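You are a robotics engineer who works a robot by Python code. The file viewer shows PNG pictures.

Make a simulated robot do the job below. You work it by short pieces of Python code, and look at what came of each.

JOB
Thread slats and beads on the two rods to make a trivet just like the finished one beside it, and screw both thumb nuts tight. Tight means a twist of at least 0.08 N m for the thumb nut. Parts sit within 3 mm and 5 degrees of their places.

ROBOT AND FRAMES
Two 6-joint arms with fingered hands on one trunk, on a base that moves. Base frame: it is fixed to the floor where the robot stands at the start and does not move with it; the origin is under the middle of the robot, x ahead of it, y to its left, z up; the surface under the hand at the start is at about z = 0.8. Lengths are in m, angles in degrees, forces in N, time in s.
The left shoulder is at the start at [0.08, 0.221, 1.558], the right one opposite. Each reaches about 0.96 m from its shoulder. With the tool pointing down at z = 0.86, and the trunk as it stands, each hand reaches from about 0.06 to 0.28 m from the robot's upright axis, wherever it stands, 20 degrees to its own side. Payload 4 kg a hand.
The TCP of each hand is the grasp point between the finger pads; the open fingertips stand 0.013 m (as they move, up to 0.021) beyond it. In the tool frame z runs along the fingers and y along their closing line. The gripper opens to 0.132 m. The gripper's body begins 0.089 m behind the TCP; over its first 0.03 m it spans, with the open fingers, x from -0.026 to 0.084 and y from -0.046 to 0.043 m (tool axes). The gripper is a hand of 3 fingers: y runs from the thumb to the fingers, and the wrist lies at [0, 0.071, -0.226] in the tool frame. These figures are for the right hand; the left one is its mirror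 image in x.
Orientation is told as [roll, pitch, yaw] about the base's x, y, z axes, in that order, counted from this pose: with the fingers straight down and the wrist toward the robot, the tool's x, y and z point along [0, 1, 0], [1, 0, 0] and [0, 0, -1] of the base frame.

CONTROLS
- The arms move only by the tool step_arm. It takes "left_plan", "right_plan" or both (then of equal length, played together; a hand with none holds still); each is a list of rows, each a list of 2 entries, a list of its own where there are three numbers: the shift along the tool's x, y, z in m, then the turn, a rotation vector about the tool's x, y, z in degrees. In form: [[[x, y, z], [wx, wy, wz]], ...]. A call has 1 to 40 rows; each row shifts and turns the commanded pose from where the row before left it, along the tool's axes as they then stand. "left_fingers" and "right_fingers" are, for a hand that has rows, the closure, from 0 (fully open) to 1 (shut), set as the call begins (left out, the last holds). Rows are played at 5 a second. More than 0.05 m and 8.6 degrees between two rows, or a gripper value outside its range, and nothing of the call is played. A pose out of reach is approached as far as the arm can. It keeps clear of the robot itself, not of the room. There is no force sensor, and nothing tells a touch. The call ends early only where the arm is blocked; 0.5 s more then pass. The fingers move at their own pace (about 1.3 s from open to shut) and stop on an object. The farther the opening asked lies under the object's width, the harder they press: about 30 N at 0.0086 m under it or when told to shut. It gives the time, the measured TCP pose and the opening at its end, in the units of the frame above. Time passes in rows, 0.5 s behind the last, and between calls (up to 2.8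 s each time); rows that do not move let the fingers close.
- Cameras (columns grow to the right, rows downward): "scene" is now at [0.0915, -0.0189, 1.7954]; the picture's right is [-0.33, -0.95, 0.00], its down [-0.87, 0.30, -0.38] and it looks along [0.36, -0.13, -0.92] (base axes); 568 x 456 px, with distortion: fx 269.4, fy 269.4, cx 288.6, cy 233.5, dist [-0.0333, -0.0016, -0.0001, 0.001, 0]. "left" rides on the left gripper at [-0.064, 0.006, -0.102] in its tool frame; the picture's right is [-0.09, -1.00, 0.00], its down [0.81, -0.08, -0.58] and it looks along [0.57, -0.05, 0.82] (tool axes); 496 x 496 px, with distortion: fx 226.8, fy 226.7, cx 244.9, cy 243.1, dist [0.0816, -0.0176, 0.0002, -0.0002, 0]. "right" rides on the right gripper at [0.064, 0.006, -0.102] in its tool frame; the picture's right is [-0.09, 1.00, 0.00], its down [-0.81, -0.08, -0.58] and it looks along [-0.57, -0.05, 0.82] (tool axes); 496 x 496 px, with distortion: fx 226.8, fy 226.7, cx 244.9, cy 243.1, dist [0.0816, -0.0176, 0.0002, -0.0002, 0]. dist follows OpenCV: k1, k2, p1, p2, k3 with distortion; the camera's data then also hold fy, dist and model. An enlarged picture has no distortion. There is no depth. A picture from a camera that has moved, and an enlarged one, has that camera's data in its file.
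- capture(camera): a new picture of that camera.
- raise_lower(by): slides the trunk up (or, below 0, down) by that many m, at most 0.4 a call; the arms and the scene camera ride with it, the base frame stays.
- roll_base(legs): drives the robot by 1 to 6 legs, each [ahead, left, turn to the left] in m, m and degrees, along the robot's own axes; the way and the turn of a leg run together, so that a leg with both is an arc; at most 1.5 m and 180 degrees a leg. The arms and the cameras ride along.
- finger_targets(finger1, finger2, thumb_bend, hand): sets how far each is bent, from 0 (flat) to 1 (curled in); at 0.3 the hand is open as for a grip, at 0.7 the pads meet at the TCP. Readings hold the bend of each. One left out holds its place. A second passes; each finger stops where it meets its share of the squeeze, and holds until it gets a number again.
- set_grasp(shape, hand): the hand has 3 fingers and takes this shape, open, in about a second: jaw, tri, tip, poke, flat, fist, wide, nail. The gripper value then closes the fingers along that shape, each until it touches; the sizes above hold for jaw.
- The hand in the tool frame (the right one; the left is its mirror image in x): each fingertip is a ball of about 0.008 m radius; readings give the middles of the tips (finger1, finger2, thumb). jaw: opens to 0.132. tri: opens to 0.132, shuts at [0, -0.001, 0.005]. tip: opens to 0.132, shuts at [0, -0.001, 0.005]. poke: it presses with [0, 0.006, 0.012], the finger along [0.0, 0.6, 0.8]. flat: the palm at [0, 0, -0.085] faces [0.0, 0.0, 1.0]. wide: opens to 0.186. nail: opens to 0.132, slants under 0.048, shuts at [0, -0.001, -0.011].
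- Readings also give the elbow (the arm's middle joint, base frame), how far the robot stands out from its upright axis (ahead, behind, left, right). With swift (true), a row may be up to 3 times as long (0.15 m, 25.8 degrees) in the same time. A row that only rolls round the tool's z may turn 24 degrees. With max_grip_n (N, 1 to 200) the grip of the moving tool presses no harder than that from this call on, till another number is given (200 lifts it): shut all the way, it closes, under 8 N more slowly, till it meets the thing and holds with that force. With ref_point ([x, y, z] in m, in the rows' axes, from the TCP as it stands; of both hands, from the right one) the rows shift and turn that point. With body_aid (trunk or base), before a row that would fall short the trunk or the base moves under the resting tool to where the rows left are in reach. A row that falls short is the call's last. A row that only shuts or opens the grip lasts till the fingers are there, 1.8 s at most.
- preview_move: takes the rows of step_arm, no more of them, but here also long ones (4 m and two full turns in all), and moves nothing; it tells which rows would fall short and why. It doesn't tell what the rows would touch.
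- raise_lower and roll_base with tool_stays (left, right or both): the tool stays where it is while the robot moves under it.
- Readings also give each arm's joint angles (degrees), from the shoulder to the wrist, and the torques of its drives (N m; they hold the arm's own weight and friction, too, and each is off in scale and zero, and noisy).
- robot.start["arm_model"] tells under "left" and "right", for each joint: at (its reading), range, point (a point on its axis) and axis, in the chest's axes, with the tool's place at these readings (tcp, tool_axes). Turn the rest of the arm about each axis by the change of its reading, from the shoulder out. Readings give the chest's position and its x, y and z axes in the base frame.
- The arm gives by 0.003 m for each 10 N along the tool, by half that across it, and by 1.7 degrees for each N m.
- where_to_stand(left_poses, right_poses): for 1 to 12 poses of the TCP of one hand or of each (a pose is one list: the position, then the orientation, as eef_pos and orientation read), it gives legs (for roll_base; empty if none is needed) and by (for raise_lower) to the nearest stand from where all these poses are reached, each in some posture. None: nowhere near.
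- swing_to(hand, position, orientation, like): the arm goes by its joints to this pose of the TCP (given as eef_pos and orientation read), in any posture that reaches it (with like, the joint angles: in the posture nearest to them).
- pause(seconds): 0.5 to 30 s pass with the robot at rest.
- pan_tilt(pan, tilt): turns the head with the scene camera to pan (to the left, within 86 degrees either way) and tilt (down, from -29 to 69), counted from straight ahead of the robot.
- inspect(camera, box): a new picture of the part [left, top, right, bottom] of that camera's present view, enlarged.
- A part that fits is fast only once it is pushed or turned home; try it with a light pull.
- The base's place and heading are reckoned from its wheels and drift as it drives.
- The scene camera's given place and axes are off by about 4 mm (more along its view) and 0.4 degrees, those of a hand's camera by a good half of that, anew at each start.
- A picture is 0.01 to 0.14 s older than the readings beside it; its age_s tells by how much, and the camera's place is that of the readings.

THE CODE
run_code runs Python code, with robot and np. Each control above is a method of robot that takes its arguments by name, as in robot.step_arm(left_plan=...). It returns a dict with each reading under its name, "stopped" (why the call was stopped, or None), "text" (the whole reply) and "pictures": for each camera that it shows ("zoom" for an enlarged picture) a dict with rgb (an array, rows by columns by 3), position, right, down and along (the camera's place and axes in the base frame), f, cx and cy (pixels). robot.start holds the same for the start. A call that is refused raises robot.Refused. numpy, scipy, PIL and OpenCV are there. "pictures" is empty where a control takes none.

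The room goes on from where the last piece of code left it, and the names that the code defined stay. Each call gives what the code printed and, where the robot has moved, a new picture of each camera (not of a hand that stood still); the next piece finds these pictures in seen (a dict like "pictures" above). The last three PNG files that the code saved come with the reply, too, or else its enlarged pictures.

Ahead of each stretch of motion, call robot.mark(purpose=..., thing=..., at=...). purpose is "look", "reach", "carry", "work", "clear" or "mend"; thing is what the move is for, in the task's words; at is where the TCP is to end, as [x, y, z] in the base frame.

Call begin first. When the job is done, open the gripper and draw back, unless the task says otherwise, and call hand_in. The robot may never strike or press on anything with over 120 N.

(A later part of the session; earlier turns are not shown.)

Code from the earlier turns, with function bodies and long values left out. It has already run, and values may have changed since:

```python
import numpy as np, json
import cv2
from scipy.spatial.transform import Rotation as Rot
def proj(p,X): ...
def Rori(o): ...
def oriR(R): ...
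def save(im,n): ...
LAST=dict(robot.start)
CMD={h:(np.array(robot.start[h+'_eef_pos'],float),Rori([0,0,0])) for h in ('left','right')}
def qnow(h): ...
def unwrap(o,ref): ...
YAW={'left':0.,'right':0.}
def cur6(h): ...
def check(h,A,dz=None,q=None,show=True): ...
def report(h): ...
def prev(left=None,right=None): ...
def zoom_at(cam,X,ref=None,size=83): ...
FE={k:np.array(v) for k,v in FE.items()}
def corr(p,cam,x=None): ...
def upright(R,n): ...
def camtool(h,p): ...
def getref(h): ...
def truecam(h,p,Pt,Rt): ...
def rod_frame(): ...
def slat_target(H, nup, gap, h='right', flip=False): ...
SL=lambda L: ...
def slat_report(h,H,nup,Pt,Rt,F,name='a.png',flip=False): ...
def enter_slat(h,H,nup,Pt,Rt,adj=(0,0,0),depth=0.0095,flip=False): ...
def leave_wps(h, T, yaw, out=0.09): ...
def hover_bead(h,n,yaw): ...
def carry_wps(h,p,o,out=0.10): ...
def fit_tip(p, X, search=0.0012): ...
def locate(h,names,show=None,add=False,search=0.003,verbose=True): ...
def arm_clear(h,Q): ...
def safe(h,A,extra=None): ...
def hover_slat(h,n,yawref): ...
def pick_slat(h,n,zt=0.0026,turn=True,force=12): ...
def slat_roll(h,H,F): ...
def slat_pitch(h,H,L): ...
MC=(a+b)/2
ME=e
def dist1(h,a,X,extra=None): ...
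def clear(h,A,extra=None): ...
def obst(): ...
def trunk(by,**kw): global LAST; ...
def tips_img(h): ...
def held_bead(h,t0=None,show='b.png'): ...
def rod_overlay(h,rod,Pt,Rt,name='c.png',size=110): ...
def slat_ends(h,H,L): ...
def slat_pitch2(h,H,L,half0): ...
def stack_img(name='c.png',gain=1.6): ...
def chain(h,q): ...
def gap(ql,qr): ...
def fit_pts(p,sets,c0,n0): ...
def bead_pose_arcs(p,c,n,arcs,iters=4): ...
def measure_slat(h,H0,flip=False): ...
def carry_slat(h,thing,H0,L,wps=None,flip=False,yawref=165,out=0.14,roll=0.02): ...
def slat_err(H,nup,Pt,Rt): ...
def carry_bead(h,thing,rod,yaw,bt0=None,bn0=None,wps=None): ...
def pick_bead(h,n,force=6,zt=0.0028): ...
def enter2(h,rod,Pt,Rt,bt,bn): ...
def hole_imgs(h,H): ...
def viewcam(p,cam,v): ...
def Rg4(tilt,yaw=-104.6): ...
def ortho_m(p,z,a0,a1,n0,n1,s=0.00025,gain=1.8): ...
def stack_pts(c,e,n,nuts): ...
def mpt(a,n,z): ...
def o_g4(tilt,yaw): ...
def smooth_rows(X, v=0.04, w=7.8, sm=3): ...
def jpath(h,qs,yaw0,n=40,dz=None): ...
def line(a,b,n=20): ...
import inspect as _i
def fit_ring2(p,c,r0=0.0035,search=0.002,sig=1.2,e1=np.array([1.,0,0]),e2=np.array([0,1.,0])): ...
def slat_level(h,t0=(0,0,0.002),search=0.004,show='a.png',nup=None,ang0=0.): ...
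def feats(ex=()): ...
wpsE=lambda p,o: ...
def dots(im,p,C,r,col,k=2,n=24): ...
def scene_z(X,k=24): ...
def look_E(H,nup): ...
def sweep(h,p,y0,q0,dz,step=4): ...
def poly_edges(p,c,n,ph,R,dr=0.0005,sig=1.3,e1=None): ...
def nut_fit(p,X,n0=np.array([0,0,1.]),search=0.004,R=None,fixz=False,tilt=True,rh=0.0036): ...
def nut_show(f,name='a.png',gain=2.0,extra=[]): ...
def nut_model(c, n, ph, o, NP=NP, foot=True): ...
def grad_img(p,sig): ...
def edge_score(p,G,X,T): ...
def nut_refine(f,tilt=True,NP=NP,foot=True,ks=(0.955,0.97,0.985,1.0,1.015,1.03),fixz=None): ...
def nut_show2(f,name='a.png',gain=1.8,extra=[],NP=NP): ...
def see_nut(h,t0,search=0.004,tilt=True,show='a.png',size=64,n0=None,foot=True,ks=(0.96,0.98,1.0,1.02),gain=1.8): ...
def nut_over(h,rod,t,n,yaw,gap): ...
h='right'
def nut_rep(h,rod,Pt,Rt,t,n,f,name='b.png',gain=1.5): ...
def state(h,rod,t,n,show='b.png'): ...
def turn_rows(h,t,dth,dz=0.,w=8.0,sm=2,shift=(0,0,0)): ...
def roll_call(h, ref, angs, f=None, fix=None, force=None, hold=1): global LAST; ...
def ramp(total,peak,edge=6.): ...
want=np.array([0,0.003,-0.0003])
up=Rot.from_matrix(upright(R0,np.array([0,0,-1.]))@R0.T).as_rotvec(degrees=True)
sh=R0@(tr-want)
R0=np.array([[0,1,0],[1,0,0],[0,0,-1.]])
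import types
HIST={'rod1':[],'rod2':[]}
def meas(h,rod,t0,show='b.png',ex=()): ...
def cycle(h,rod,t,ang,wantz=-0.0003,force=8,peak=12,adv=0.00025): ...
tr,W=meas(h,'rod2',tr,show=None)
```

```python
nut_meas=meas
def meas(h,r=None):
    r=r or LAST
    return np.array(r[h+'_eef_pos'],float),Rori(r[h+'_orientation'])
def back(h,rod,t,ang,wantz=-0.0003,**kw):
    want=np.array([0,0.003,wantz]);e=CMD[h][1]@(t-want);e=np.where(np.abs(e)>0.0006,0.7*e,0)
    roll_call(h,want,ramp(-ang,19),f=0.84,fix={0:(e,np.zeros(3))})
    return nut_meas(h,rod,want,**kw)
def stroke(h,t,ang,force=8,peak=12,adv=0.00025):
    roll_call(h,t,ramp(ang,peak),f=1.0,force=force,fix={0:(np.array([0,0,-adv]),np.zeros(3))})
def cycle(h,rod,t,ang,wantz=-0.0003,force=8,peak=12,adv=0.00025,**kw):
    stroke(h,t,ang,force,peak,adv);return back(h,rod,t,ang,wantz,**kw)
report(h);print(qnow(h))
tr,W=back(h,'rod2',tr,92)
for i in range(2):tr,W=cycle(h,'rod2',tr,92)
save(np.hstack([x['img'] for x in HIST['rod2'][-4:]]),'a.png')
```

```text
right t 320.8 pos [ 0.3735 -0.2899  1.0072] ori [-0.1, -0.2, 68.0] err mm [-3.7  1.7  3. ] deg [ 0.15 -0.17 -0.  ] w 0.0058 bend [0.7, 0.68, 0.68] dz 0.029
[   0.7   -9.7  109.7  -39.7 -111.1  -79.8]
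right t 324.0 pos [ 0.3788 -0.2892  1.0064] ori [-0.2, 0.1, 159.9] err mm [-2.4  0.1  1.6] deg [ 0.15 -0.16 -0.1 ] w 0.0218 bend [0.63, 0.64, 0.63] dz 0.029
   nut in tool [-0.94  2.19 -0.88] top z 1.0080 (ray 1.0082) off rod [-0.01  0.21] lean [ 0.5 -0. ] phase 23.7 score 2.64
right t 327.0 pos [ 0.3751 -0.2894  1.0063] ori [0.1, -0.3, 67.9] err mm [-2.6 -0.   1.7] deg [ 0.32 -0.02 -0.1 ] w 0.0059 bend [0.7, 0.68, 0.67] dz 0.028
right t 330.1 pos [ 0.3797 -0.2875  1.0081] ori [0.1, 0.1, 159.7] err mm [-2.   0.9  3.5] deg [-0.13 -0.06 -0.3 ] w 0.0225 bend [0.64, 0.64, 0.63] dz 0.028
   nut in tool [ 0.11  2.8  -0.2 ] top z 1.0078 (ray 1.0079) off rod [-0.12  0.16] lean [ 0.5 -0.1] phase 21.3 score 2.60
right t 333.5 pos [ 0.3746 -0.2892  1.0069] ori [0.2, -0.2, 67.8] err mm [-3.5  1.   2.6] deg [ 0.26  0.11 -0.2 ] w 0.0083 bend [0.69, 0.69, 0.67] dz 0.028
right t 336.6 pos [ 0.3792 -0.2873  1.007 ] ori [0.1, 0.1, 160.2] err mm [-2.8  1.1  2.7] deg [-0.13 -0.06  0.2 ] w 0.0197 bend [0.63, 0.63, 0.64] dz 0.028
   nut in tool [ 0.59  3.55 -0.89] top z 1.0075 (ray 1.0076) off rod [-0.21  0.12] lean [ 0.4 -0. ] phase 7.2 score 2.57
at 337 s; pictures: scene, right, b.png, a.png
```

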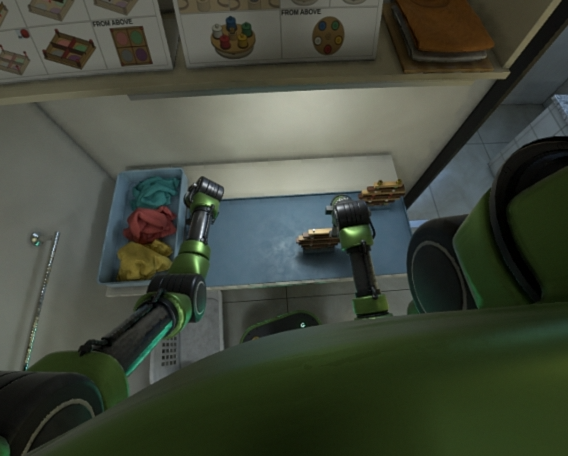

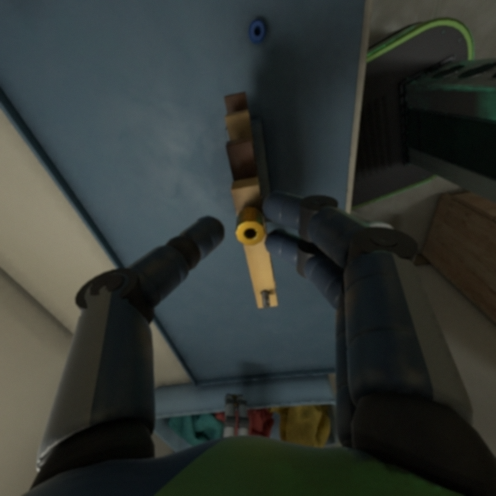

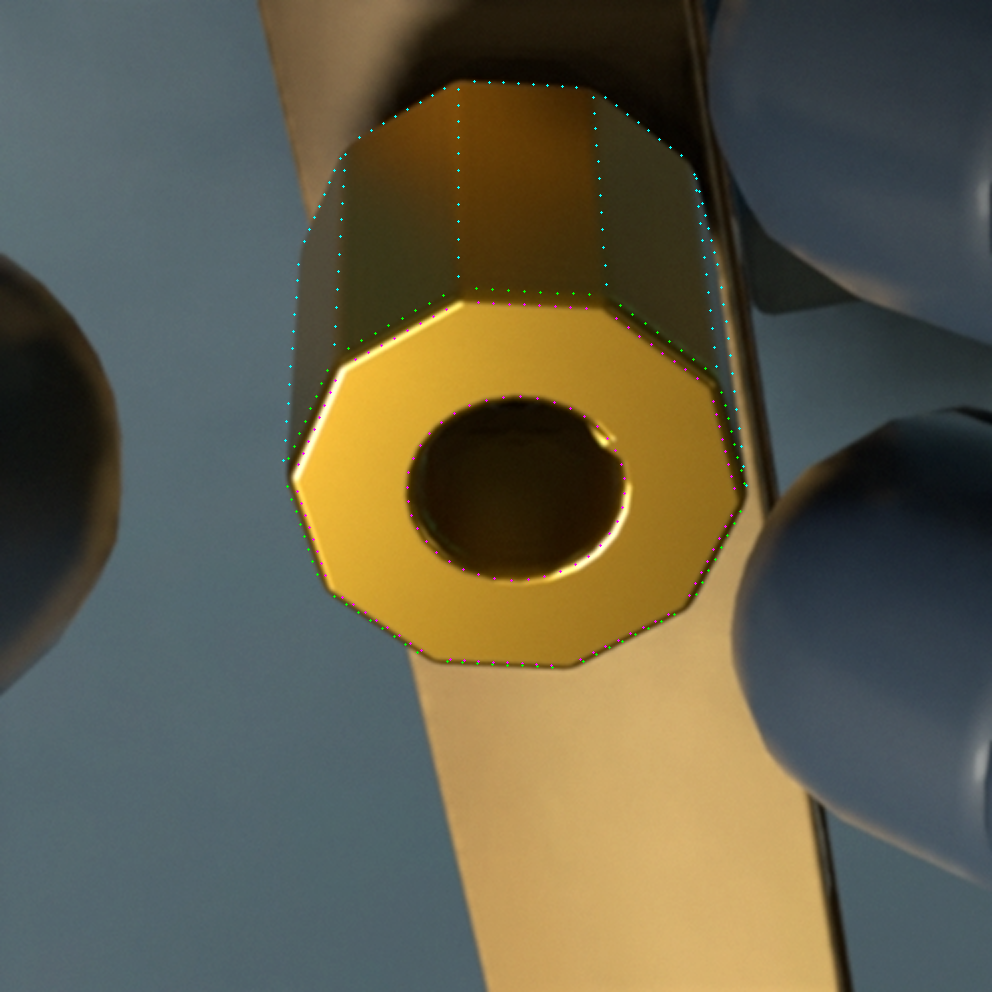

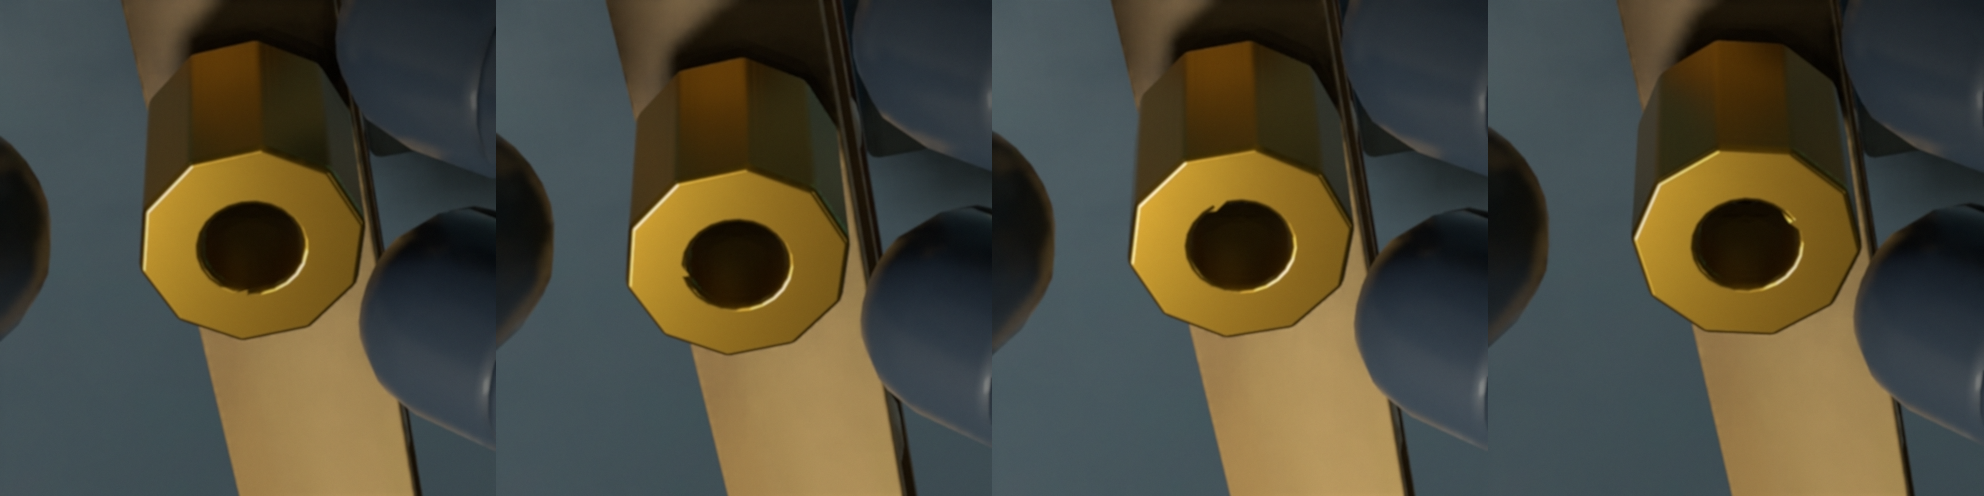

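```python
for d in(-94,-97,-100):
    A=turn_rows(h,tr,d,sm=1);check(h,A);prev(right=A)
for d in(2,3):
    A=turn_rows(h,tr,d,sm=1);check(h,A);prev(right=A)
```

```text
right n 12 maxerr 0.0000 qmin [  -0.  -22.  108.  -41. -112. -157.] qmax [  8.  -8. 119. -14. -60. -78.] end [   1.   -8.  108.  -40. -112.  -78.]
every row is in reach
right fingertips at the last pose, as now bent (base frame): [[0.371, -0.268, 1.0], [0.393, -0.277, 1.0], [0.366, -0.308, 1.001]]
right n 13 maxerr 0.0000 qmin [  -0.  -22.  108.  -41. -114. -158.] qmax [  8.  -8. 119. -14. -60. -76.] end [   1.   -8.  108.  -39. -114.  -76.]
every row is in reach
right fingertips at the last pose, as now bent (base frame): [[0.372, -0.268, 1.0], [0.393, -0.278, 1.0], [0.365, -0.308, 1.001]]
right n 13 maxerr 0.0028 qmin [  -0.  -22.  107.  -41. -115. -158.] qmax [  8.  -7. 119. -14. -60. -74.] end [   1.   -7.  107.  -39. -115.  -74.]
every row is in reach
right fingertips at the last pose, as now bent (base frame): [[0.373, -0.267, 1.0], [0.394, -0.279, 1.0], [0.364, -0.307, 1.001]]
right n 1 maxerr 0.0000 qmin [  11.  -22.  119.   -5.  -58. -172.] qmax [  11.  -22.  119.   -5.  -58. -172.] end [  11.  -22.  119.   -5.  -58. -172.]
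every row is in reach
right fingertips at the last pose, as now bent (base frame): [[0.358, -0.293, 1.0], [0.365, -0.27, 1.0], [0.398, -0.294, 1.001]]
right n 1 maxerr 0.0043 qmin [  11.  -22.  119.   -4.  -57. -172.] qmax [  11.  -22.  119.   -4.  -57. -172.] end [  11.  -22.  119.   -4.  -57. -172.]
every row is in reach
right fingertips at the last pose, as now bent (base frame): [[0.358, -0.293, 1.0], [0.365, -0.27, 1.0], [0.398, -0.293, 1.001]]
at 337 s; pictures: scene
```

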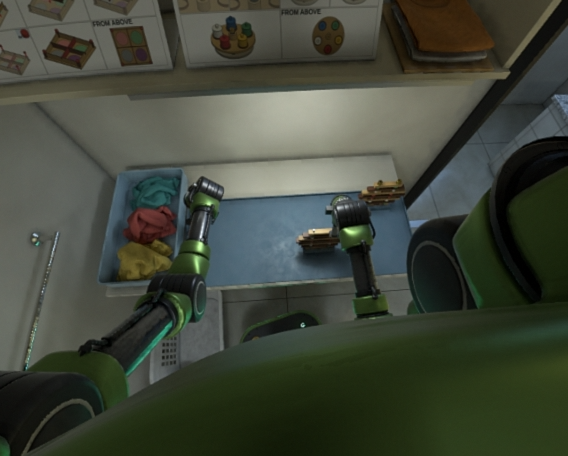

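```python
def back(h,rod,t,ang,wantz=-0.0003,**kw):
    want=np.array([0,0.003,wantz]);e=CMD[h][1]@(t-want);e=np.where(np.abs(e)>0.0007,0.5*e,0)
    an=[-0.5]+ramp(-ang+0.5,22,8.);roll_call(h,want,an,f=0.84,fix={1:(e,np.zeros(3))},hold=0)
    return nut_meas(h,rod,want,**kw)
def stroke(h,t,ang,force=12,peak=14,adv=0.00025):
    roll_call(h,t,ramp(ang,peak,7.),f=1.0,force=force,fix={0:(np.array([0,0,-adv]),np.zeros(3))})
def cycle(h,rod,t,ang,wantz=-0.0003,force=12,peak=14,adv=0.00025,**kw):
    stroke(h,t,ang,force,peak,adv);return back(h,rod,t,ang,wantz,**kw)
def sheet(rod,n,name='a.png',cols=5):
    I=[x['img'][20:400,90:430] for x in HIST[rod][-n:]]
    while len(I)%min(cols,n):I.append(0*I[0])
    k=min(cols,n);save(np.vstack([np.hstack(I[i:i+k]) for i in range(0,len(I),k)]),name)
for i in range(4):tr,W=cycle(h,'rod2',tr,96,show=None)
sheet('rod2',5)
```

```text
right t 339.8 pos [ 0.3744 -0.2913  1.0055] ori [-0.1, -0.2, 63.7] err mm [-3.  -0.1  1.4] deg [ 0.14 -0.18 -0.3 ] w 0.0042 bend [0.69, 0.68, 0.69] dz 0.028
right t 341.8 pos [ 0.381  -0.2897  1.0062] ori [0.2, -0.1, 159.9] err mm [-0.6 -0.5  2.1] deg [-0.15  0.16 -0.1 ] w 0.0198 bend [0.63, 0.64, 0.64] dz 0.028
   nut in tool [-0.44  3.55 -1.06] top z 1.0080 (ray 1.0071) off rod [-0.24 -0.49] lean [ 0.5 -0.4] phase 22.0 score 2.58
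right t 344.6 pos [ 0.3729 -0.2902  1.0057] ori [-0.1, 0.0, 63.8] err mm [-3.5  0.3  1.9] deg [-0.04 -0.09 -0.2 ] w 0.0048 bend [0.69, 0.68, 0.68] dz 0.028
right t 346.7 pos [ 0.3779 -0.2877  1.0067] ori [0.2, -0.1, 160.1] err mm [-2.7  1.2  2.5] deg [-0.15  0.16  0.1 ] w 0.0219 bend [0.64, 0.63, 0.63] dz 0.028
   nut in tool [-0.65  1.8  -0.01] top z 1.0070 (ray 1.0071) off rod [-0.08  0.12] lean [ 0.5 -0.1] phase 0.9 score 2.60
right t 350.0 pos [ 0.3735 -0.2883  1.0057] ori [-0.2, 0.0, 64.0] err mm [-4.2  0.7  1.7] deg [-0.09 -0.18 -0.  ] w 0.0066 bend [0.7, 0.68, 0.68] dz 0.028
right t 352.0 pos [ 0.3784 -0.2872  1.0064] ori [-0.2, 0.0, 160.0] err mm [-3.5  0.8  2.4] deg [ 0.19 -0.07 -0.  ] w 0.0212 bend [0.63, 0.64, 0.63] dz 0.028
   nut in tool [ 0.23  2.49 -0.71] top z 1.0070 (ray 1.0064) off rod [-0.17 -0.35] lean [ 0.4 -0.2] phase 18.1 score 2.59
right t 354.8 pos [ 0.3768 -0.2881  1.0055] ori [-0.1, -0.3, 63.9] err mm [-1.8  1.6  1.8] deg [ 0.23 -0.22 -0.1 ] w 0.0069 bend [0.69, 0.7, 0.67] dz 0.028
right t 356.7 pos [ 0.3785 -0.2867  1.0059] ori [0.0, -0.2, 159.7] err mm [-4.2  1.3  2.2] deg [ 0.07  0.19 -0.3 ] w 0.0203 bend [0.64, 0.64, 0.64] dz 0.028
   nut in tool [ 0.89  2.81 -0.75] top z 1.0066 (ray 1.0065) off rod [-0.15 -0.04] lean [ 0.5 -0.1] phase 1.5 score 2.62
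at 357 s; pictures: scene, a.png
```

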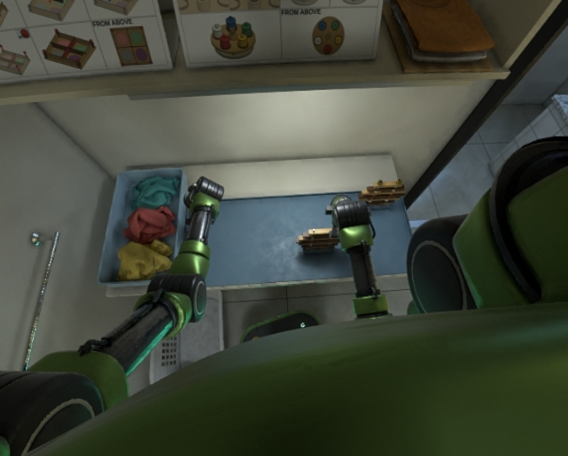

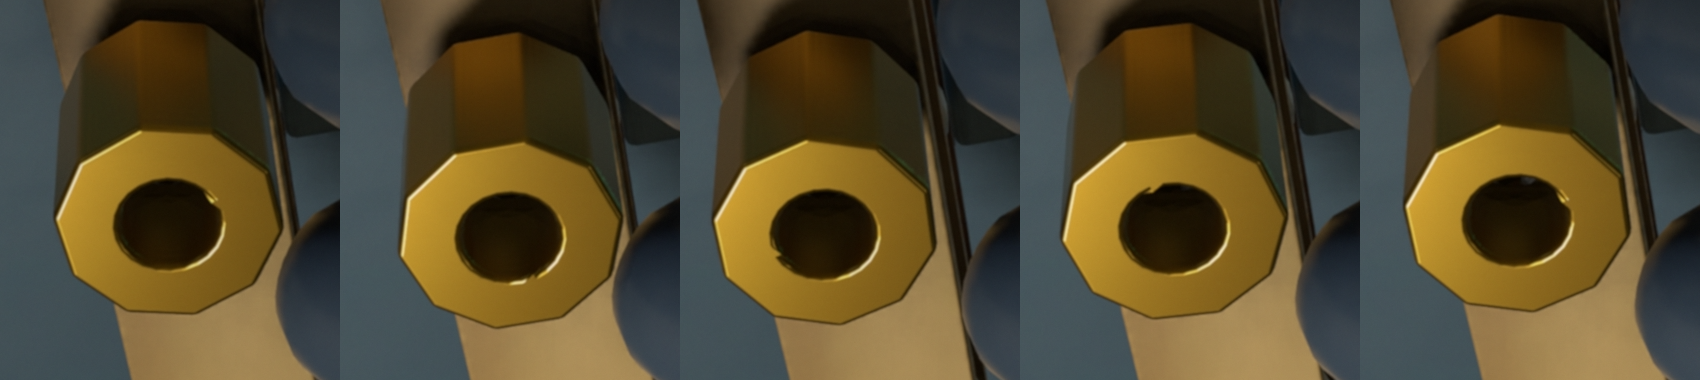

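```python
def strokes(h,rod,t,n,ang,wantz=-0.0003,**kw):
    for i in range(n):
        t,W=cycle(h,rod,t,ang,wantz=wantz,show=None,adv=0.001*0.95*ang/360,**kw)
        a,b=HIST[rod][-2:];d=(a['ph']-b['ph']-ang+23)%36-23+ang;print('   turned about %.0f'%d)
        if np.linalg.norm((W-FE[rod])[:2])>0.0012 or np.abs(t[:2]-[0,0.003]).max()>0.0025 or d<ang-16:print('CHECK');break
    return t
tr=strokes(h,'rod2',tr,8,96);sheet('rod2',9)
```

```text
right t 359.6 pos [ 0.3751 -0.2902  1.0042] ori [0.0, -0.2, 63.9] err mm [-4.2  0.6  0.7] deg [ 0.18 -0.09 -0.1 ] w 0.006 bend [0.67, 0.7, 0.68] dz 0.028
right t 361.6 pos [ 0.3818 -0.2879  1.0061] ori [-0.2, 0.0, 159.8] err mm [-1.2  1.2  2.6] deg [ 0.19 -0.07 -0.2 ] w 0.0222 bend [0.63, 0.64, 0.63] dz 0.028
   nut in tool [ 0.45  4.38 -0.4 ] top z 1.0064 (ray 1.0061) off rod [-0.1  -0.18] lean [ 0.3 -0.1] phase 34.2 score 2.56
   turned about 75
CHECK
at 362 s; pictures: scene, a.png
```

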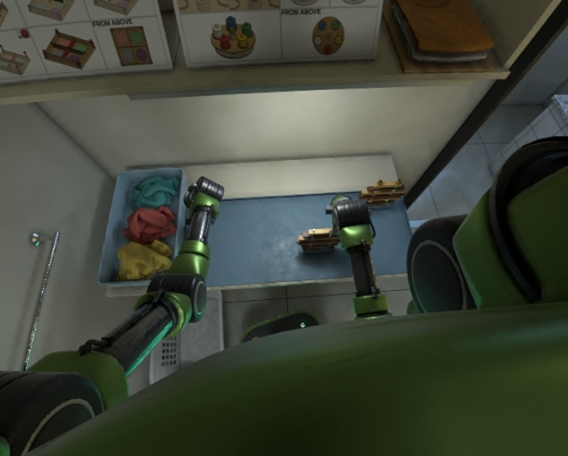

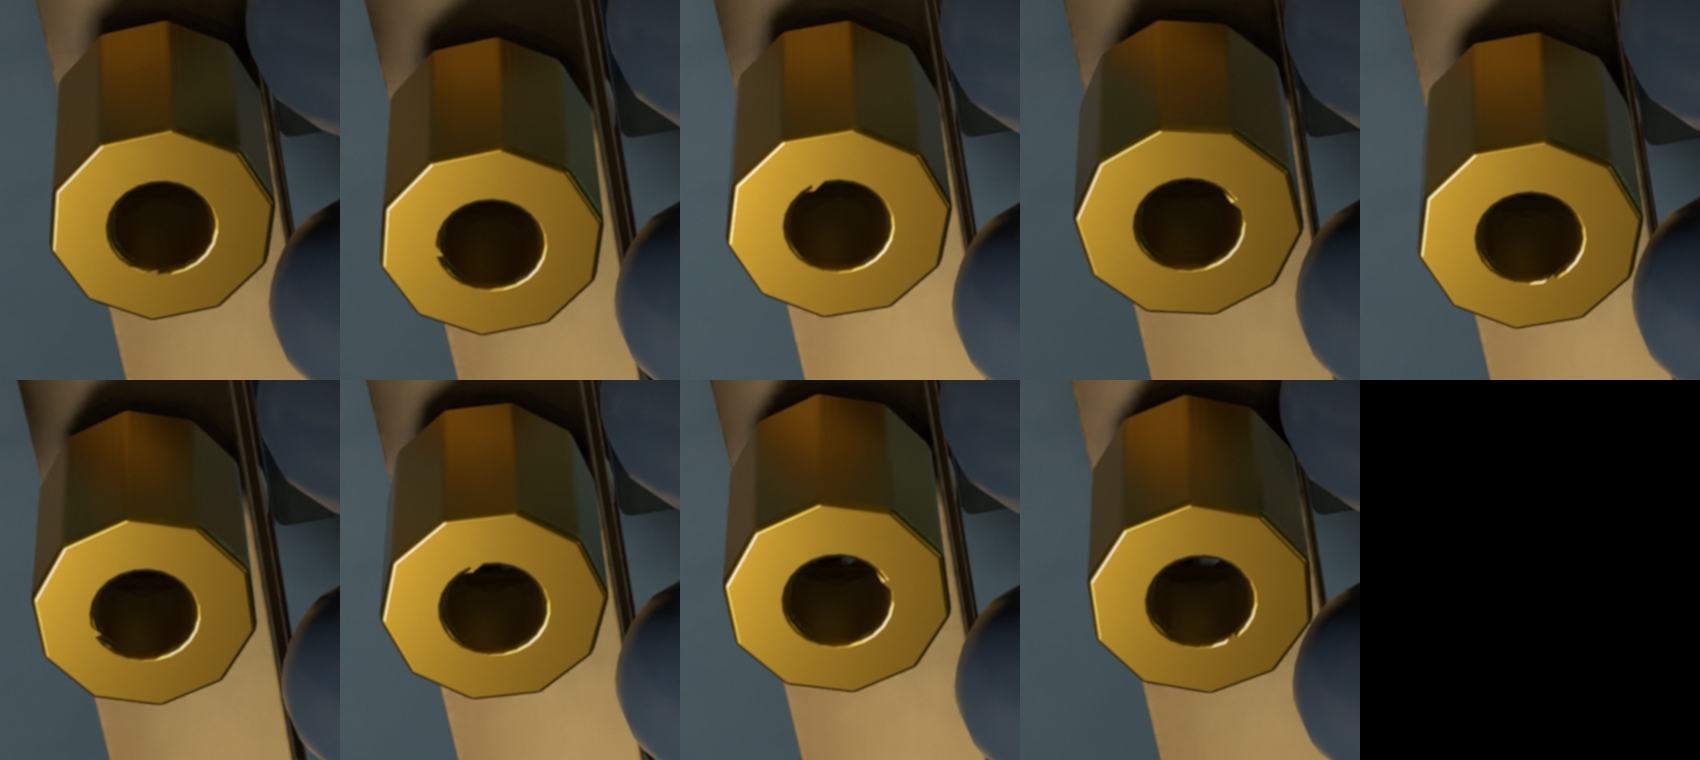

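```python
def back(h,rod,t,ang,wantz=-0.0003,**kw):
    want=np.array([0,0.003,wantz]);e=CMD[h][1]@(t-want);e=np.where(np.abs(e)>0.0007,0.3*e,0)
    an=[-0.5]+ramp(-ang+0.5,22,8.);roll_call(h,want,an,f=0.84,fix={1:(e,np.zeros(3))},hold=0)
    return nut_meas(h,rod,want,**kw)
def strokes(h,rod,t,n,ang,wantz=-0.0003,zstop=1.0021,**kw):
    for i in range(n):
        t,W=cycle(h,rod,t,ang,wantz=wantz,show=None,adv=0.001*0.92*ang/360,**kw)
        a,b=HIST[rod][-2:];d=(a['ph']-b['ph']-ang+29)%36-29+ang;print('   turned about %.0f'%d)
        if np.linalg.norm((W-FE[rod])[:2])>0.0012 or np.abs(t[:2]-[0,0.003]).max()>0.0025 or b['zr']<zstop:print('CHECK');break
    return t
tr=strokes(h,'rod2',tr,8,96);sheet('rod2',9)
```

```text
right t 364.6 pos [ 0.3744 -0.2899  1.0061] ori [0.2, -0.2, 63.9] err mm [-2.8  2.3  2.9] deg [ 0.27  0.09 -0.1 ] w 0.0067 bend [0.7, 0.69, 0.68] dz 0.028
right t 366.7 pos [ 0.3789 -0.2887  1.0057] ori [-0.3, 0.0, 159.8] err mm [-2.5  1.4  2.5] deg [ 0.28 -0.1  -0.2 ] w 0.021 bend [0.64, 0.64, 0.64] dz 0.029
   nut in tool [-1.48  2.96 -0.92] top z 1.0066 (ray 1.0059) off rod [-0.06 -0.48] lean [ 0.4 -0.4] phase 19.4 score 2.57
   turned about 87
right t 369.6 pos [ 0.3744 -0.288   1.0056] ori [0.2, 0.1, 64.0] err mm [-2.1  1.7  2.6] deg [-0.    0.22 -0.  ] w 0.0046 bend [0.72, 0.66, 0.69] dz 0.029
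right t 371.5 pos [ 0.3786 -0.287   1.0053] ori [0.1, 0.0, 160.1] err mm [-2.4  1.   2.3] deg [-0.09  0.03  0.1 ] w 0.0206 bend [0.63, 0.64, 0.63] dz 0.029
   nut in tool [ 0.4   1.31 -0.71] top z 1.0058 (ray 1.0060) off rod [-0.08  0.14] lean [ 0.3 -0.1] phase 14.1 score 2.58
   turned about 77
right t 374.3 pos [ 0.3749 -0.2886  1.0057] ori [0.0, -0.1, 64.0] err mm [-4.5  0.7  3. ] deg [ 0.09 -0.04 -0.  ] w 0.0073 bend [0.69, 0.7, 0.67] dz 0.029
right t 376.3 pos [ 0.38   -0.2859  1.0047] ori [0.1, -0.1, 159.9] err mm [-3.2  2.1  2. ] deg [-0.06  0.13 -0.1 ] w 0.0223 bend [0.63, 0.64, 0.63] dz 0.029
   nut in tool [ 1.31  2.98 -0.58] top z 1.0057 (ray 1.0054) off rod [ 0.19 -0.26] lean [ 0.5 -0.1] phase 31.7 score 2.59
   turned about 90
right t 379.3 pos [ 0.3769 -0.2899  1.004 ] ori [0.4, -0.1, 64.0] err mm [-2.9  1.6  1.5] deg [ 0.27  0.32 -0.  ] w 0.0038 bend [0.68, 0.69, 0.69] dz 0.029
right t 381.4 pos [ 0.3816 -0.2894  1.0051] ori [-0.3, -0.1, 159.8] err mm [-2.   0.4  2.6] deg [ 0.32 -0.01 -0.2 ] w 0.0207 bend [0.63, 0.63, 0.64] dz 0.029
   nut in tool [-0.7   5.1  -0.97] top z 1.0058 (ray 1.0055) off rod [-0.22 -0.12] lean [ 0.3 -0.2] phase 11.8 score 2.52
   turned about 92
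right t 384.5 pos [ 0.3725 -0.2892  1.0049] ori [-0.1, 0.0, 63.7] err mm [-3.7  2.5  2.7] deg [-0.04 -0.09 -0.3 ] w 0.0028 bend [0.7, 0.67, 0.69] dz 0.029
right t 386.6 pos [ 0.3786 -0.2893  1.0045] ori [-0.2, 0.0, 160.0] err mm [-2.2  0.3  2.3] deg [ 0.19 -0.07 -0.  ] w 0.0211 bend [0.63, 0.64, 0.64] dz 0.028
   nut in tool [-1.46  2.3  -1.26] top z 1.0056 (ray 1.0053) off rod [-0.17 -0.18] lean [ 0.5 -0.3] phase 23.9 score 2.59
   turned about 96
right t 389.4 pos [ 0.3742 -0.2875  1.0038] ori [0.2, -0.2, 63.9] err mm [-2.6  1.3  1.8] deg [ 0.27  0.09 -0.1 ] w 0.004 bend [0.71, 0.67, 0.69] dz 0.029
right t 391.4 pos [ 0.3784 -0.2868  1.005 ] ori [-0.3, -0.1, 160.0] err mm [-2.9  0.8  2.7] deg [ 0.32 -0.01 -0.  ] w 0.0205 bend [0.64, 0.63, 0.63] dz 0.030
   nut in tool [0.51 1.78 0.29] top z 1.0049 (ray 1.0048) off rod [-0.01 -0.03] lean [ 0.4 -0. ] phase 11.1 score 2.55
   turned about 85
right t 394.3 pos [ 0.3752 -0.289   1.0044] ori [0.2, 0.0, 63.8] err mm [-3.9  0.2  2.4] deg [ 0.09  0.18 -0.2 ] w 0.0052 bend [0.69, 0.7, 0.68] dz 0.030
right t 396.3 pos [ 0.3806 -0.2869  1.0036] ori [0.1, -0.1, 159.9] err mm [-2.3  0.9  1.6] deg [-0.06  0.13 -0.1 ] w 0.0212 bend [0.63, 0.63, 0.63] dz 0.030
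   nut in tool [ 1.28  2.87 -0.41] top z 1.0046 (ray 1.0046) off rod [ 0.36 -0.15] lean [ 0.4 -0.1] phase 28.9 score 2.63
   turned about 90
right t 399.1 pos [ 0.3771 -0.2896  1.0046] ori [-0.1, 0.0, 64.0] err mm [-2.6  1.6  2.8] deg [-0.04 -0.09 -0.  ] w 0.005 bend [0.71, 0.68, 0.68] dz 0.029
right t 401.0 pos [ 0.3821 -0.2881  1.0039] ori [-0.2, -0.1, 159.9] err mm [-1.3  1.4  2.1] deg [ 0.22  0.03 -0.1 ] w 0.0224 bend [0.64, 0.63, 0.63] dz 0.030
   nut in tool [ 0.63  5.54 -0.96] top z 1.0050 (ray 1.0043) off rod [-0.13 -0.47] lean [ 0.8 -0.4] phase 8.0 score 2.32
   turned about 93
CHECK
at 401 s; pictures: scene, a.png
```

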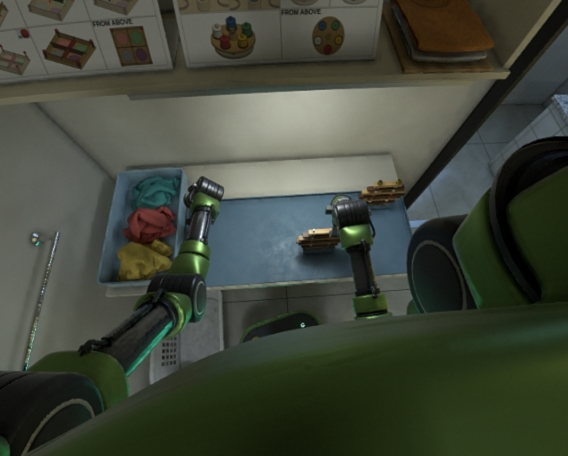

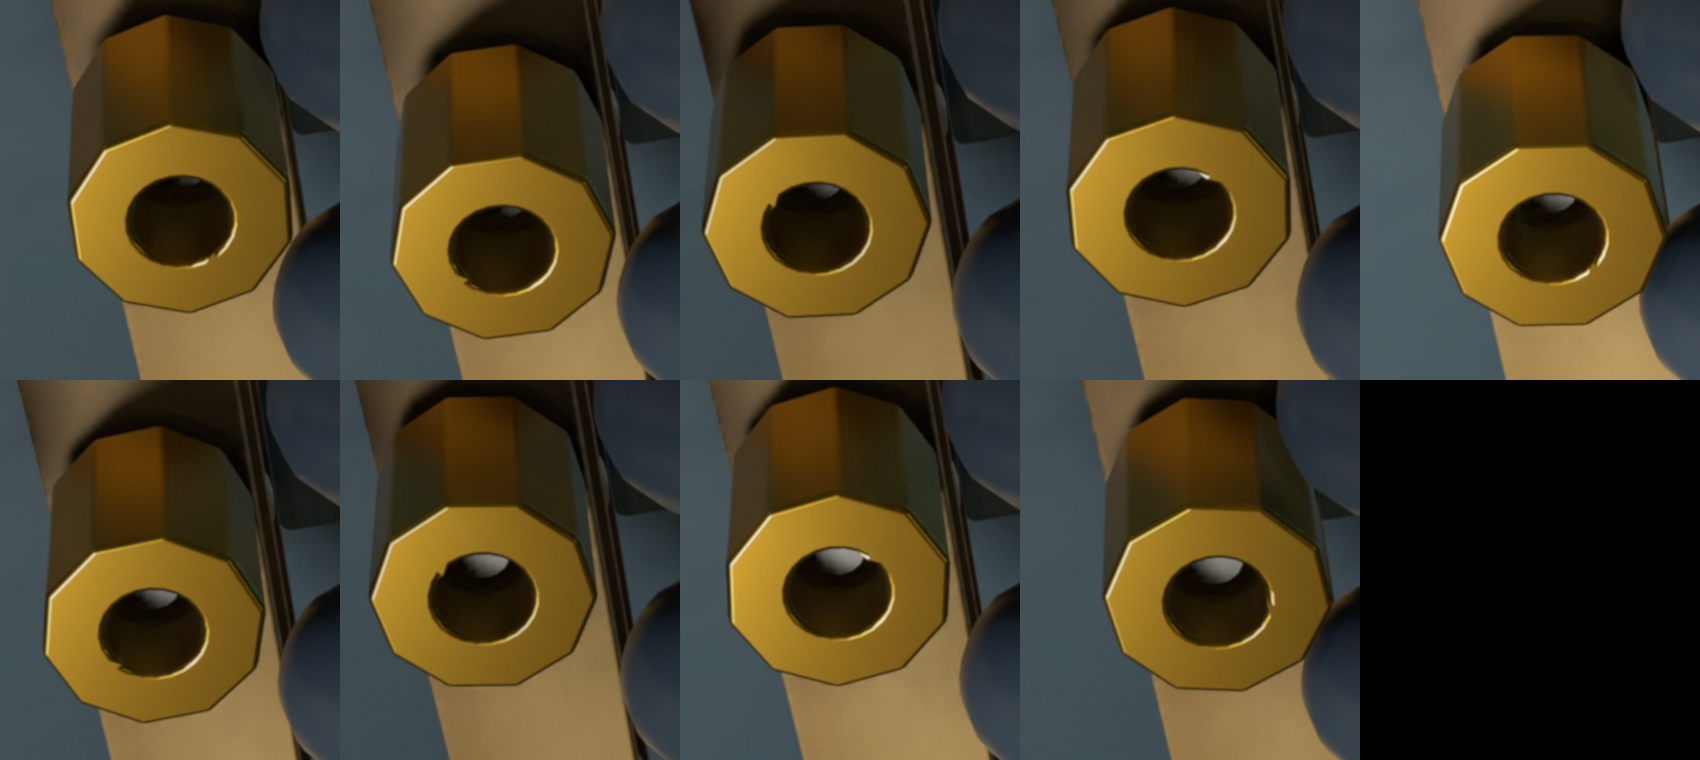

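```python
def back(h,rod,t,ang,wantz=-0.0003,g=0.75,**kw):
    want=np.array([0,0.0028,wantz]);t2=t+g*(want-t);e=CMD[h][1]@(t-t2)
    an=[-0.5]+ramp(-ang+0.5,22,8.);roll_call(h,t2,an,f=0.84,fix={1:(e,np.zeros(3))},hold=0)
    return nut_meas(h,rod,t2,**kw)
tr=strokes(h,'rod2',tr,8,96,wantz=0.0001);sheet('rod2',9)
```

```text
right t 404.1 pos [ 0.3736 -0.2924  1.0041] ori [0.2, 0.0, 63.9] err mm [-2.6  1.1  2.6] deg [ 0.09  0.18 -0.1 ] w 0.006 bend [0.72, 0.66, 0.69] dz 0.030
right t 406.3 pos [ 0.3785 -0.2883  1.004 ] ori [0.1, -0.2, 159.9] err mm [-2.9  1.   1.7] deg [-0.03  0.22 -0.1 ] w 0.0209 bend [0.64, 0.63, 0.64] dz 0.030
   nut in tool [-0.27  2.48  0.89] top z 1.0044 (ray 1.0044) off rod [-0.13  0.05] lean [ 0.5 -0.1] phase 7.3 score 2.54
   turned about 73
right t 409.1 pos [ 0.3758 -0.29    1.0042] ori [0.1, 0.2, 64.1] err mm [-2.   0.3  2.1] deg [-0.14  0.18  0.1 ] w 0.0034 bend [0.74, 0.66, 0.69] dz 0.029
right t 411.1 pos [ 0.3787 -0.2889  1.005 ] ori [0.1, 0.0, 159.9] err mm [-3.   0.3  3.5] deg [-0.09  0.03 -0.1 ] w 0.0215 bend [0.64, 0.63, 0.64] dz 0.029
   nut in tool [-0.83  2.92  0.47] top z 1.0045 (ray 1.0045) off rod [-0.04  0.03] lean [ 0.5 -0.1] phase 7.7 score 2.58
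   turned about 72
right t 414.2 pos [ 0.3755 -0.2891  1.0033] ori [-0.1, 0.1, 64.1] err mm [-1.7  0.5  2. ] deg [-0.13 -0.05  0.1 ] w 0.0042 bend [0.74, 0.65, 0.69] dz 0.029
right t 416.2 pos [ 0.3792 -0.2869  1.0043] ori [-0.2, 0.0, 159.7] err mm [-2.6  1.6  3.3] deg [ 0.19 -0.07 -0.3 ] w 0.0215 bend [0.64, 0.63, 0.63] dz 0.029
   nut in tool [ 0.04  2.84 -0.29] top z 1.0045 (ray 1.0044) off rod [ 0.05 -0.12] lean [ 0.6 -0.2] phase 8.0 score 2.55
   turned about 72
right t 419.4 pos [ 0.3749 -0.2888  1.0045] ori [0.0, 0.1, 64.0] err mm [-3.   1.4  3.8] deg [-0.09  0.04 -0.  ] w 0.0039 bend [0.73, 0.66, 0.69] dz 0.028
right t 421.5 pos [ 0.3801 -0.2872  1.0035] ori [0.2, -0.2, 160.0] err mm [-1.6  1.4  2.5] deg [-0.12  0.26 -0.  ] w 0.0215 bend [0.64, 0.63, 0.63] dz 0.030
   nut in tool [ 0.46  2.99 -0.97] top z 1.0043 (ray 1.0047) off rod [0.15 0.21] lean [ 0.6 -0.1] phase 7.0 score 2.55
   turned about 73
right t 424.3 pos [ 0.3755 -0.2899  1.0024] ori [0.0, 0.1, 64.2] err mm [-2.4  1.   1.6] deg [-0.09  0.04  0.2 ] w 0.0034 bend [0.73, 0.66, 0.69] dz 0.029
right t 426.3 pos [ 0.3786 -0.2883  1.005 ] ori [0.0, 0.0, 159.8] err mm [-2.9  0.5  3.4] deg [-0.   0.  -0.2] w 0.0226 bend [0.64, 0.63, 0.63] dz 0.028
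   nut in tool [-0.31  2.7   0.72] top z 1.0045 (ray 1.0044) off rod [ 0.13 -0.11] lean [ 0.5 -0.1] phase 7.2 score 2.56
   turned about 72
right t 429.4 pos [ 0.375  -0.289   1.0049] ori [-0.2, -0.1, 63.9] err mm [-2.6  0.9  3.6] deg [ 0.   -0.22 -0.1 ] w 0.0043 bend [0.73, 0.66, 0.69] dz 0.028
right t 431.4 pos [ 0.3781 -0.2873  1.0038] ori [-0.2, -0.2, 159.8] err mm [-3.5  1.3  2.9] deg [ 0.26  0.12 -0.2 ] w 0.0214 bend [0.64, 0.63, 0.63] dz 0.028
   nut in tool [-0.05  1.93 -0.31] top z 1.0045 (ray 1.0043) off rod [ 0.01 -0.19] lean [ 0.5 -0.2] phase 6.9 score 2.54
   turned about 72
right t 434.3 pos [ 0.3772 -0.2886  1.0037] ori [0.0, 0.0, 64.0] err mm [-1.7  1.   3.1] deg [-0.  0. -0.] w 0.004 bend [0.73, 0.66, 0.69] dz 0.028
right t 436.4 pos [ 0.3795 -0.2876  1.0037] ori [-0.3, 0.0, 160.0] err mm [-2.8  1.2  2.8] deg [ 0.28 -0.1  -0.  ] w 0.0213 bend [0.63, 0.63, 0.63] dz 0.028
   nut in tool [ 0.09  3.13 -0.27] top z 1.0045 (ray 1.0043) off rod [-0.02 -0.11] lean [ 0.5 -0.2] phase 6.8 score 2.56
   turned about 72
right t 439.4 pos [ 0.3748 -0.29    1.0028] ori [0.1, -0.4, 63.9] err mm [-3.2  0.7  2.1] deg [ 0.4  -0.09 -0.1 ] w 0.0038 bend [0.73, 0.66, 0.73] dz 0.029
right t 441.5 pos [ 0.3797 -0.289   1.0038] ori [-0.2, 0.0, 160.1] err mm [-2.3 -0.2  2.8] deg [ 0.19 -0.07  0.1 ] w 0.0204 bend [0.64, 0.63, 0.64] dz 0.029
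   nut in tool [-1.12  2.87 -1.03] top z 1.0044 (ray 1.0045) off rod [0.19 0.04] lean [ 0.6 -0.2] phase 7.2 score 2.54
   turned about 72
at 441 s; pictures: scene, a.png
```

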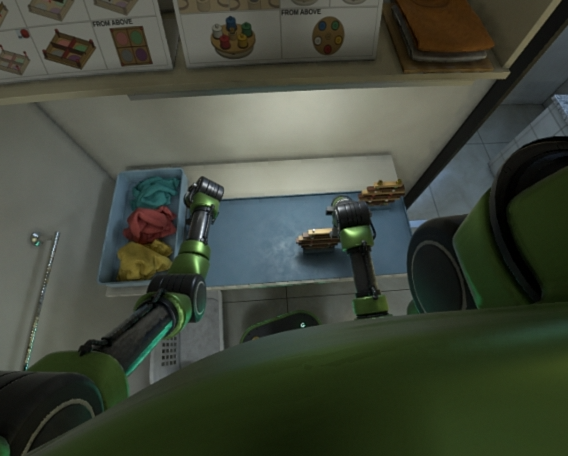

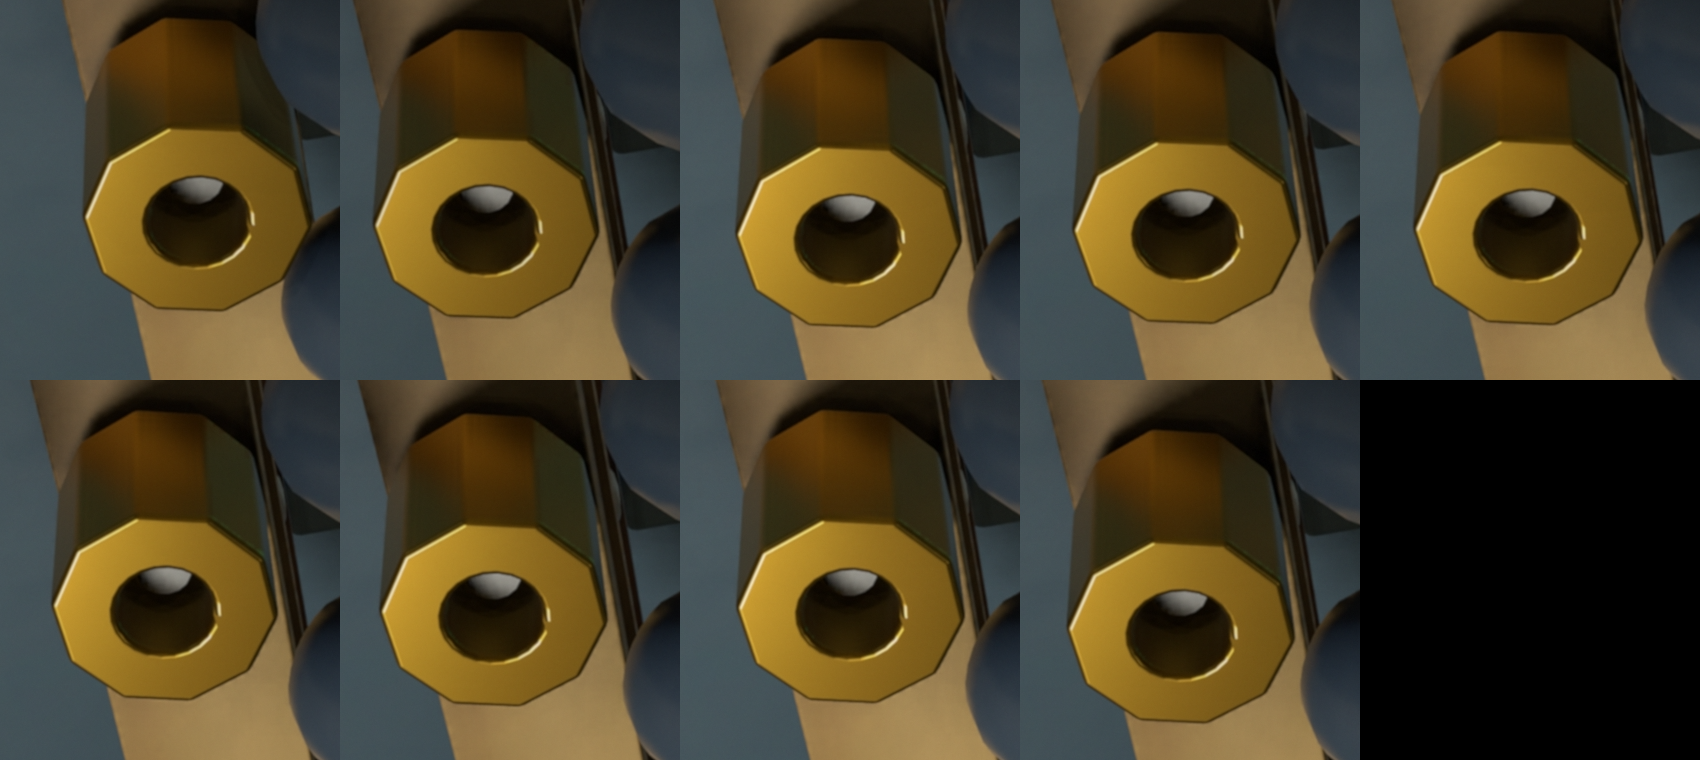

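```python
Pt,Rt=locate(h,feats(['rod2']))
ref=getref(h);P,R=camtool(h,ref)
def zt(h,Xw,Pt,Rt,size=83):
    ref=getref(h);P,R=camtool(h,ref);return truecam(h,zoom_at(h,P+R@Rt.T@(Xw-Pt),ref,size),Pt,Rt)
ex=(FE['rod2']-FE['rod1'])/0.07;ex[2]=0;ex/=np.linalg.norm(ex);ey=np.cross([0,0,1.],ex);mid=np.r_[rod_frame()[0][:2],0.9855]
pA=zt(h,mid+0.043*ex,Pt,Rt,83);pB=zt(h,mid-0.04*ex,Pt,Rt,83)
def boxdots(p,z,k=2,gain=2.2):
    im=cv2.resize(np.clip(p['rgb']*gain,0,255).astype('u1'),None,fx=k,fy=k,interpolation=cv2.INTER_CUBIC);m=np.r_[mid[:2],z]
    for X in [m+s*ex+b*ey for s in np.linspace(-.052,.052,80) for b in(-.008,.008)]+[m+s*ex+b*ey for s in(-.052,.052) for b in np.linspace(-.008,.008,14)]:
        u=(proj(p,X)+.5)*k
        if np.abs(u).max()<5000:cv2.circle(im,(int(u[0]),int(u[1])),1,(255,0,255),-1)
    return im
save(boxdots(pA,0.9855),'a.png');save(boxdots(pB,0.9855,gain=1.5),'b.png')
```

```text
rod1 seen minus map mm [0.1  0.91] r 1.993 res 0.02 n 72
true-cmd mm [-2.83  0.62  2.37] deg [0.22 0.04 0.07] W [ 0.2 -0.5 -0.6] cost 0.6 used ['b1', 'rod1'] bad []
at 441 s; pictures: a.png, b.png
```

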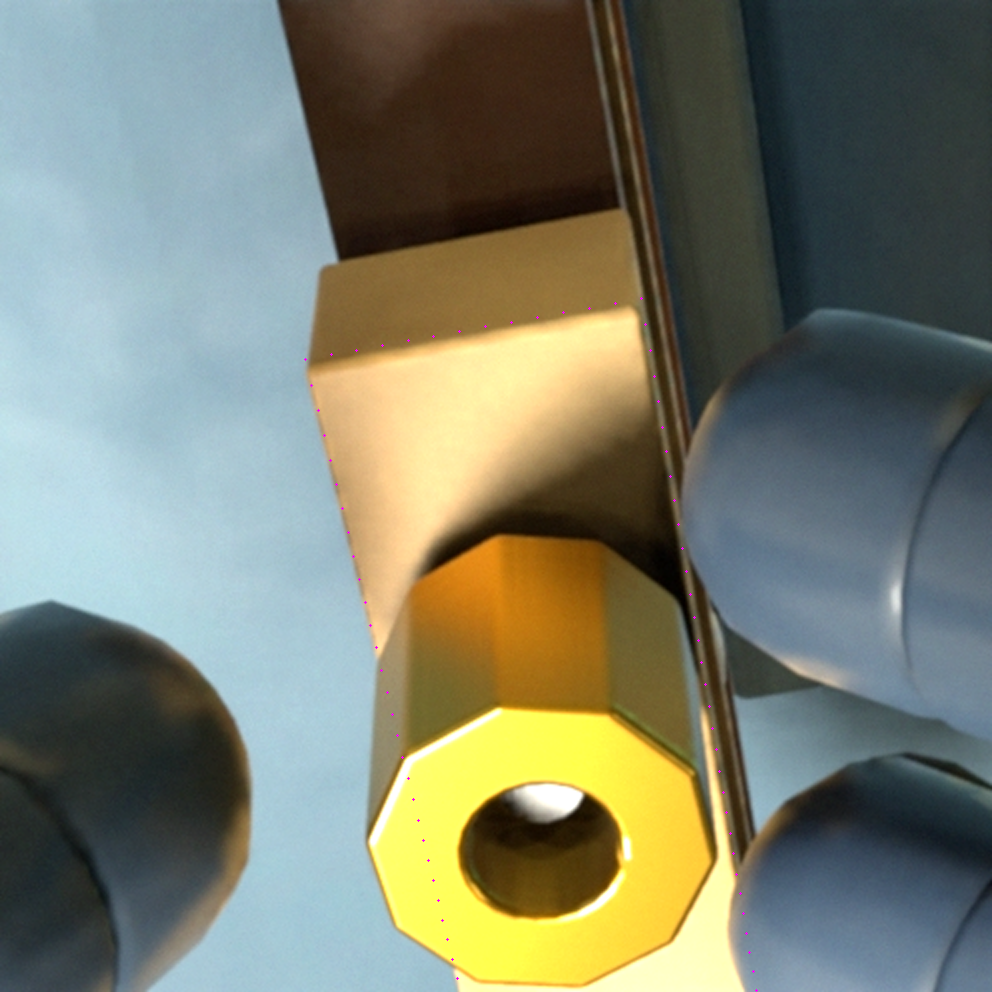

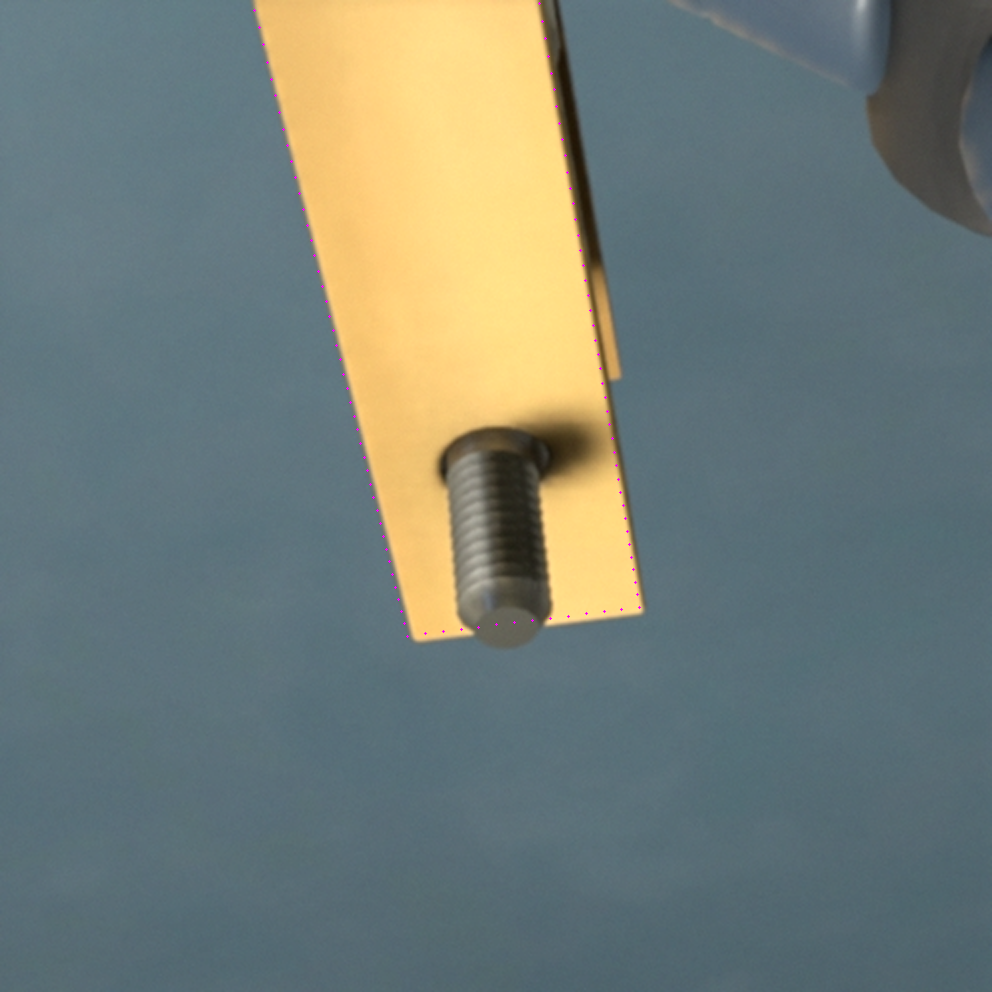

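```python
import os,glob
print(os.getcwd());fs=sorted(glob.glob('*.png'),key=os.path.getmtime);print(len(fs),fs[-12:])
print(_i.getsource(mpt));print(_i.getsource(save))
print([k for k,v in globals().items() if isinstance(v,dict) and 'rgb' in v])
for s in(-1,1):
    X=np.r_[np.array(MC[:2])+s*0.035*np.array(ME[:2]),1.0];print(X,proj(getref('scene'),X),proj(getref('right'),X))
X=np.r_[MC[:2],0.99];ps=scene_z(X,30);save(cv2.resize(np.clip(ps['rgb']*1.5,0,255).astype('u1'),None,fx=2,fy=2,interpolation=cv2.INTER_CUBIC),'a.png')
```

```text
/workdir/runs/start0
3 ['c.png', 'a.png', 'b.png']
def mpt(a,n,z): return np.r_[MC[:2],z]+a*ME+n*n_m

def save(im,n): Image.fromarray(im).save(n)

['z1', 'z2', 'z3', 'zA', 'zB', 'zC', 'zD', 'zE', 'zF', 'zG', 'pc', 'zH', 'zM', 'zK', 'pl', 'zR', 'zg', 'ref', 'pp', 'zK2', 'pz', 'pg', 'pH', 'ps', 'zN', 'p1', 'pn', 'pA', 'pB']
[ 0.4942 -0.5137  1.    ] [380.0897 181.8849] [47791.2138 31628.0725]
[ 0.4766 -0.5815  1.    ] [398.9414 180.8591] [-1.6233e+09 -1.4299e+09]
at 441 s; pictures: a.png
```

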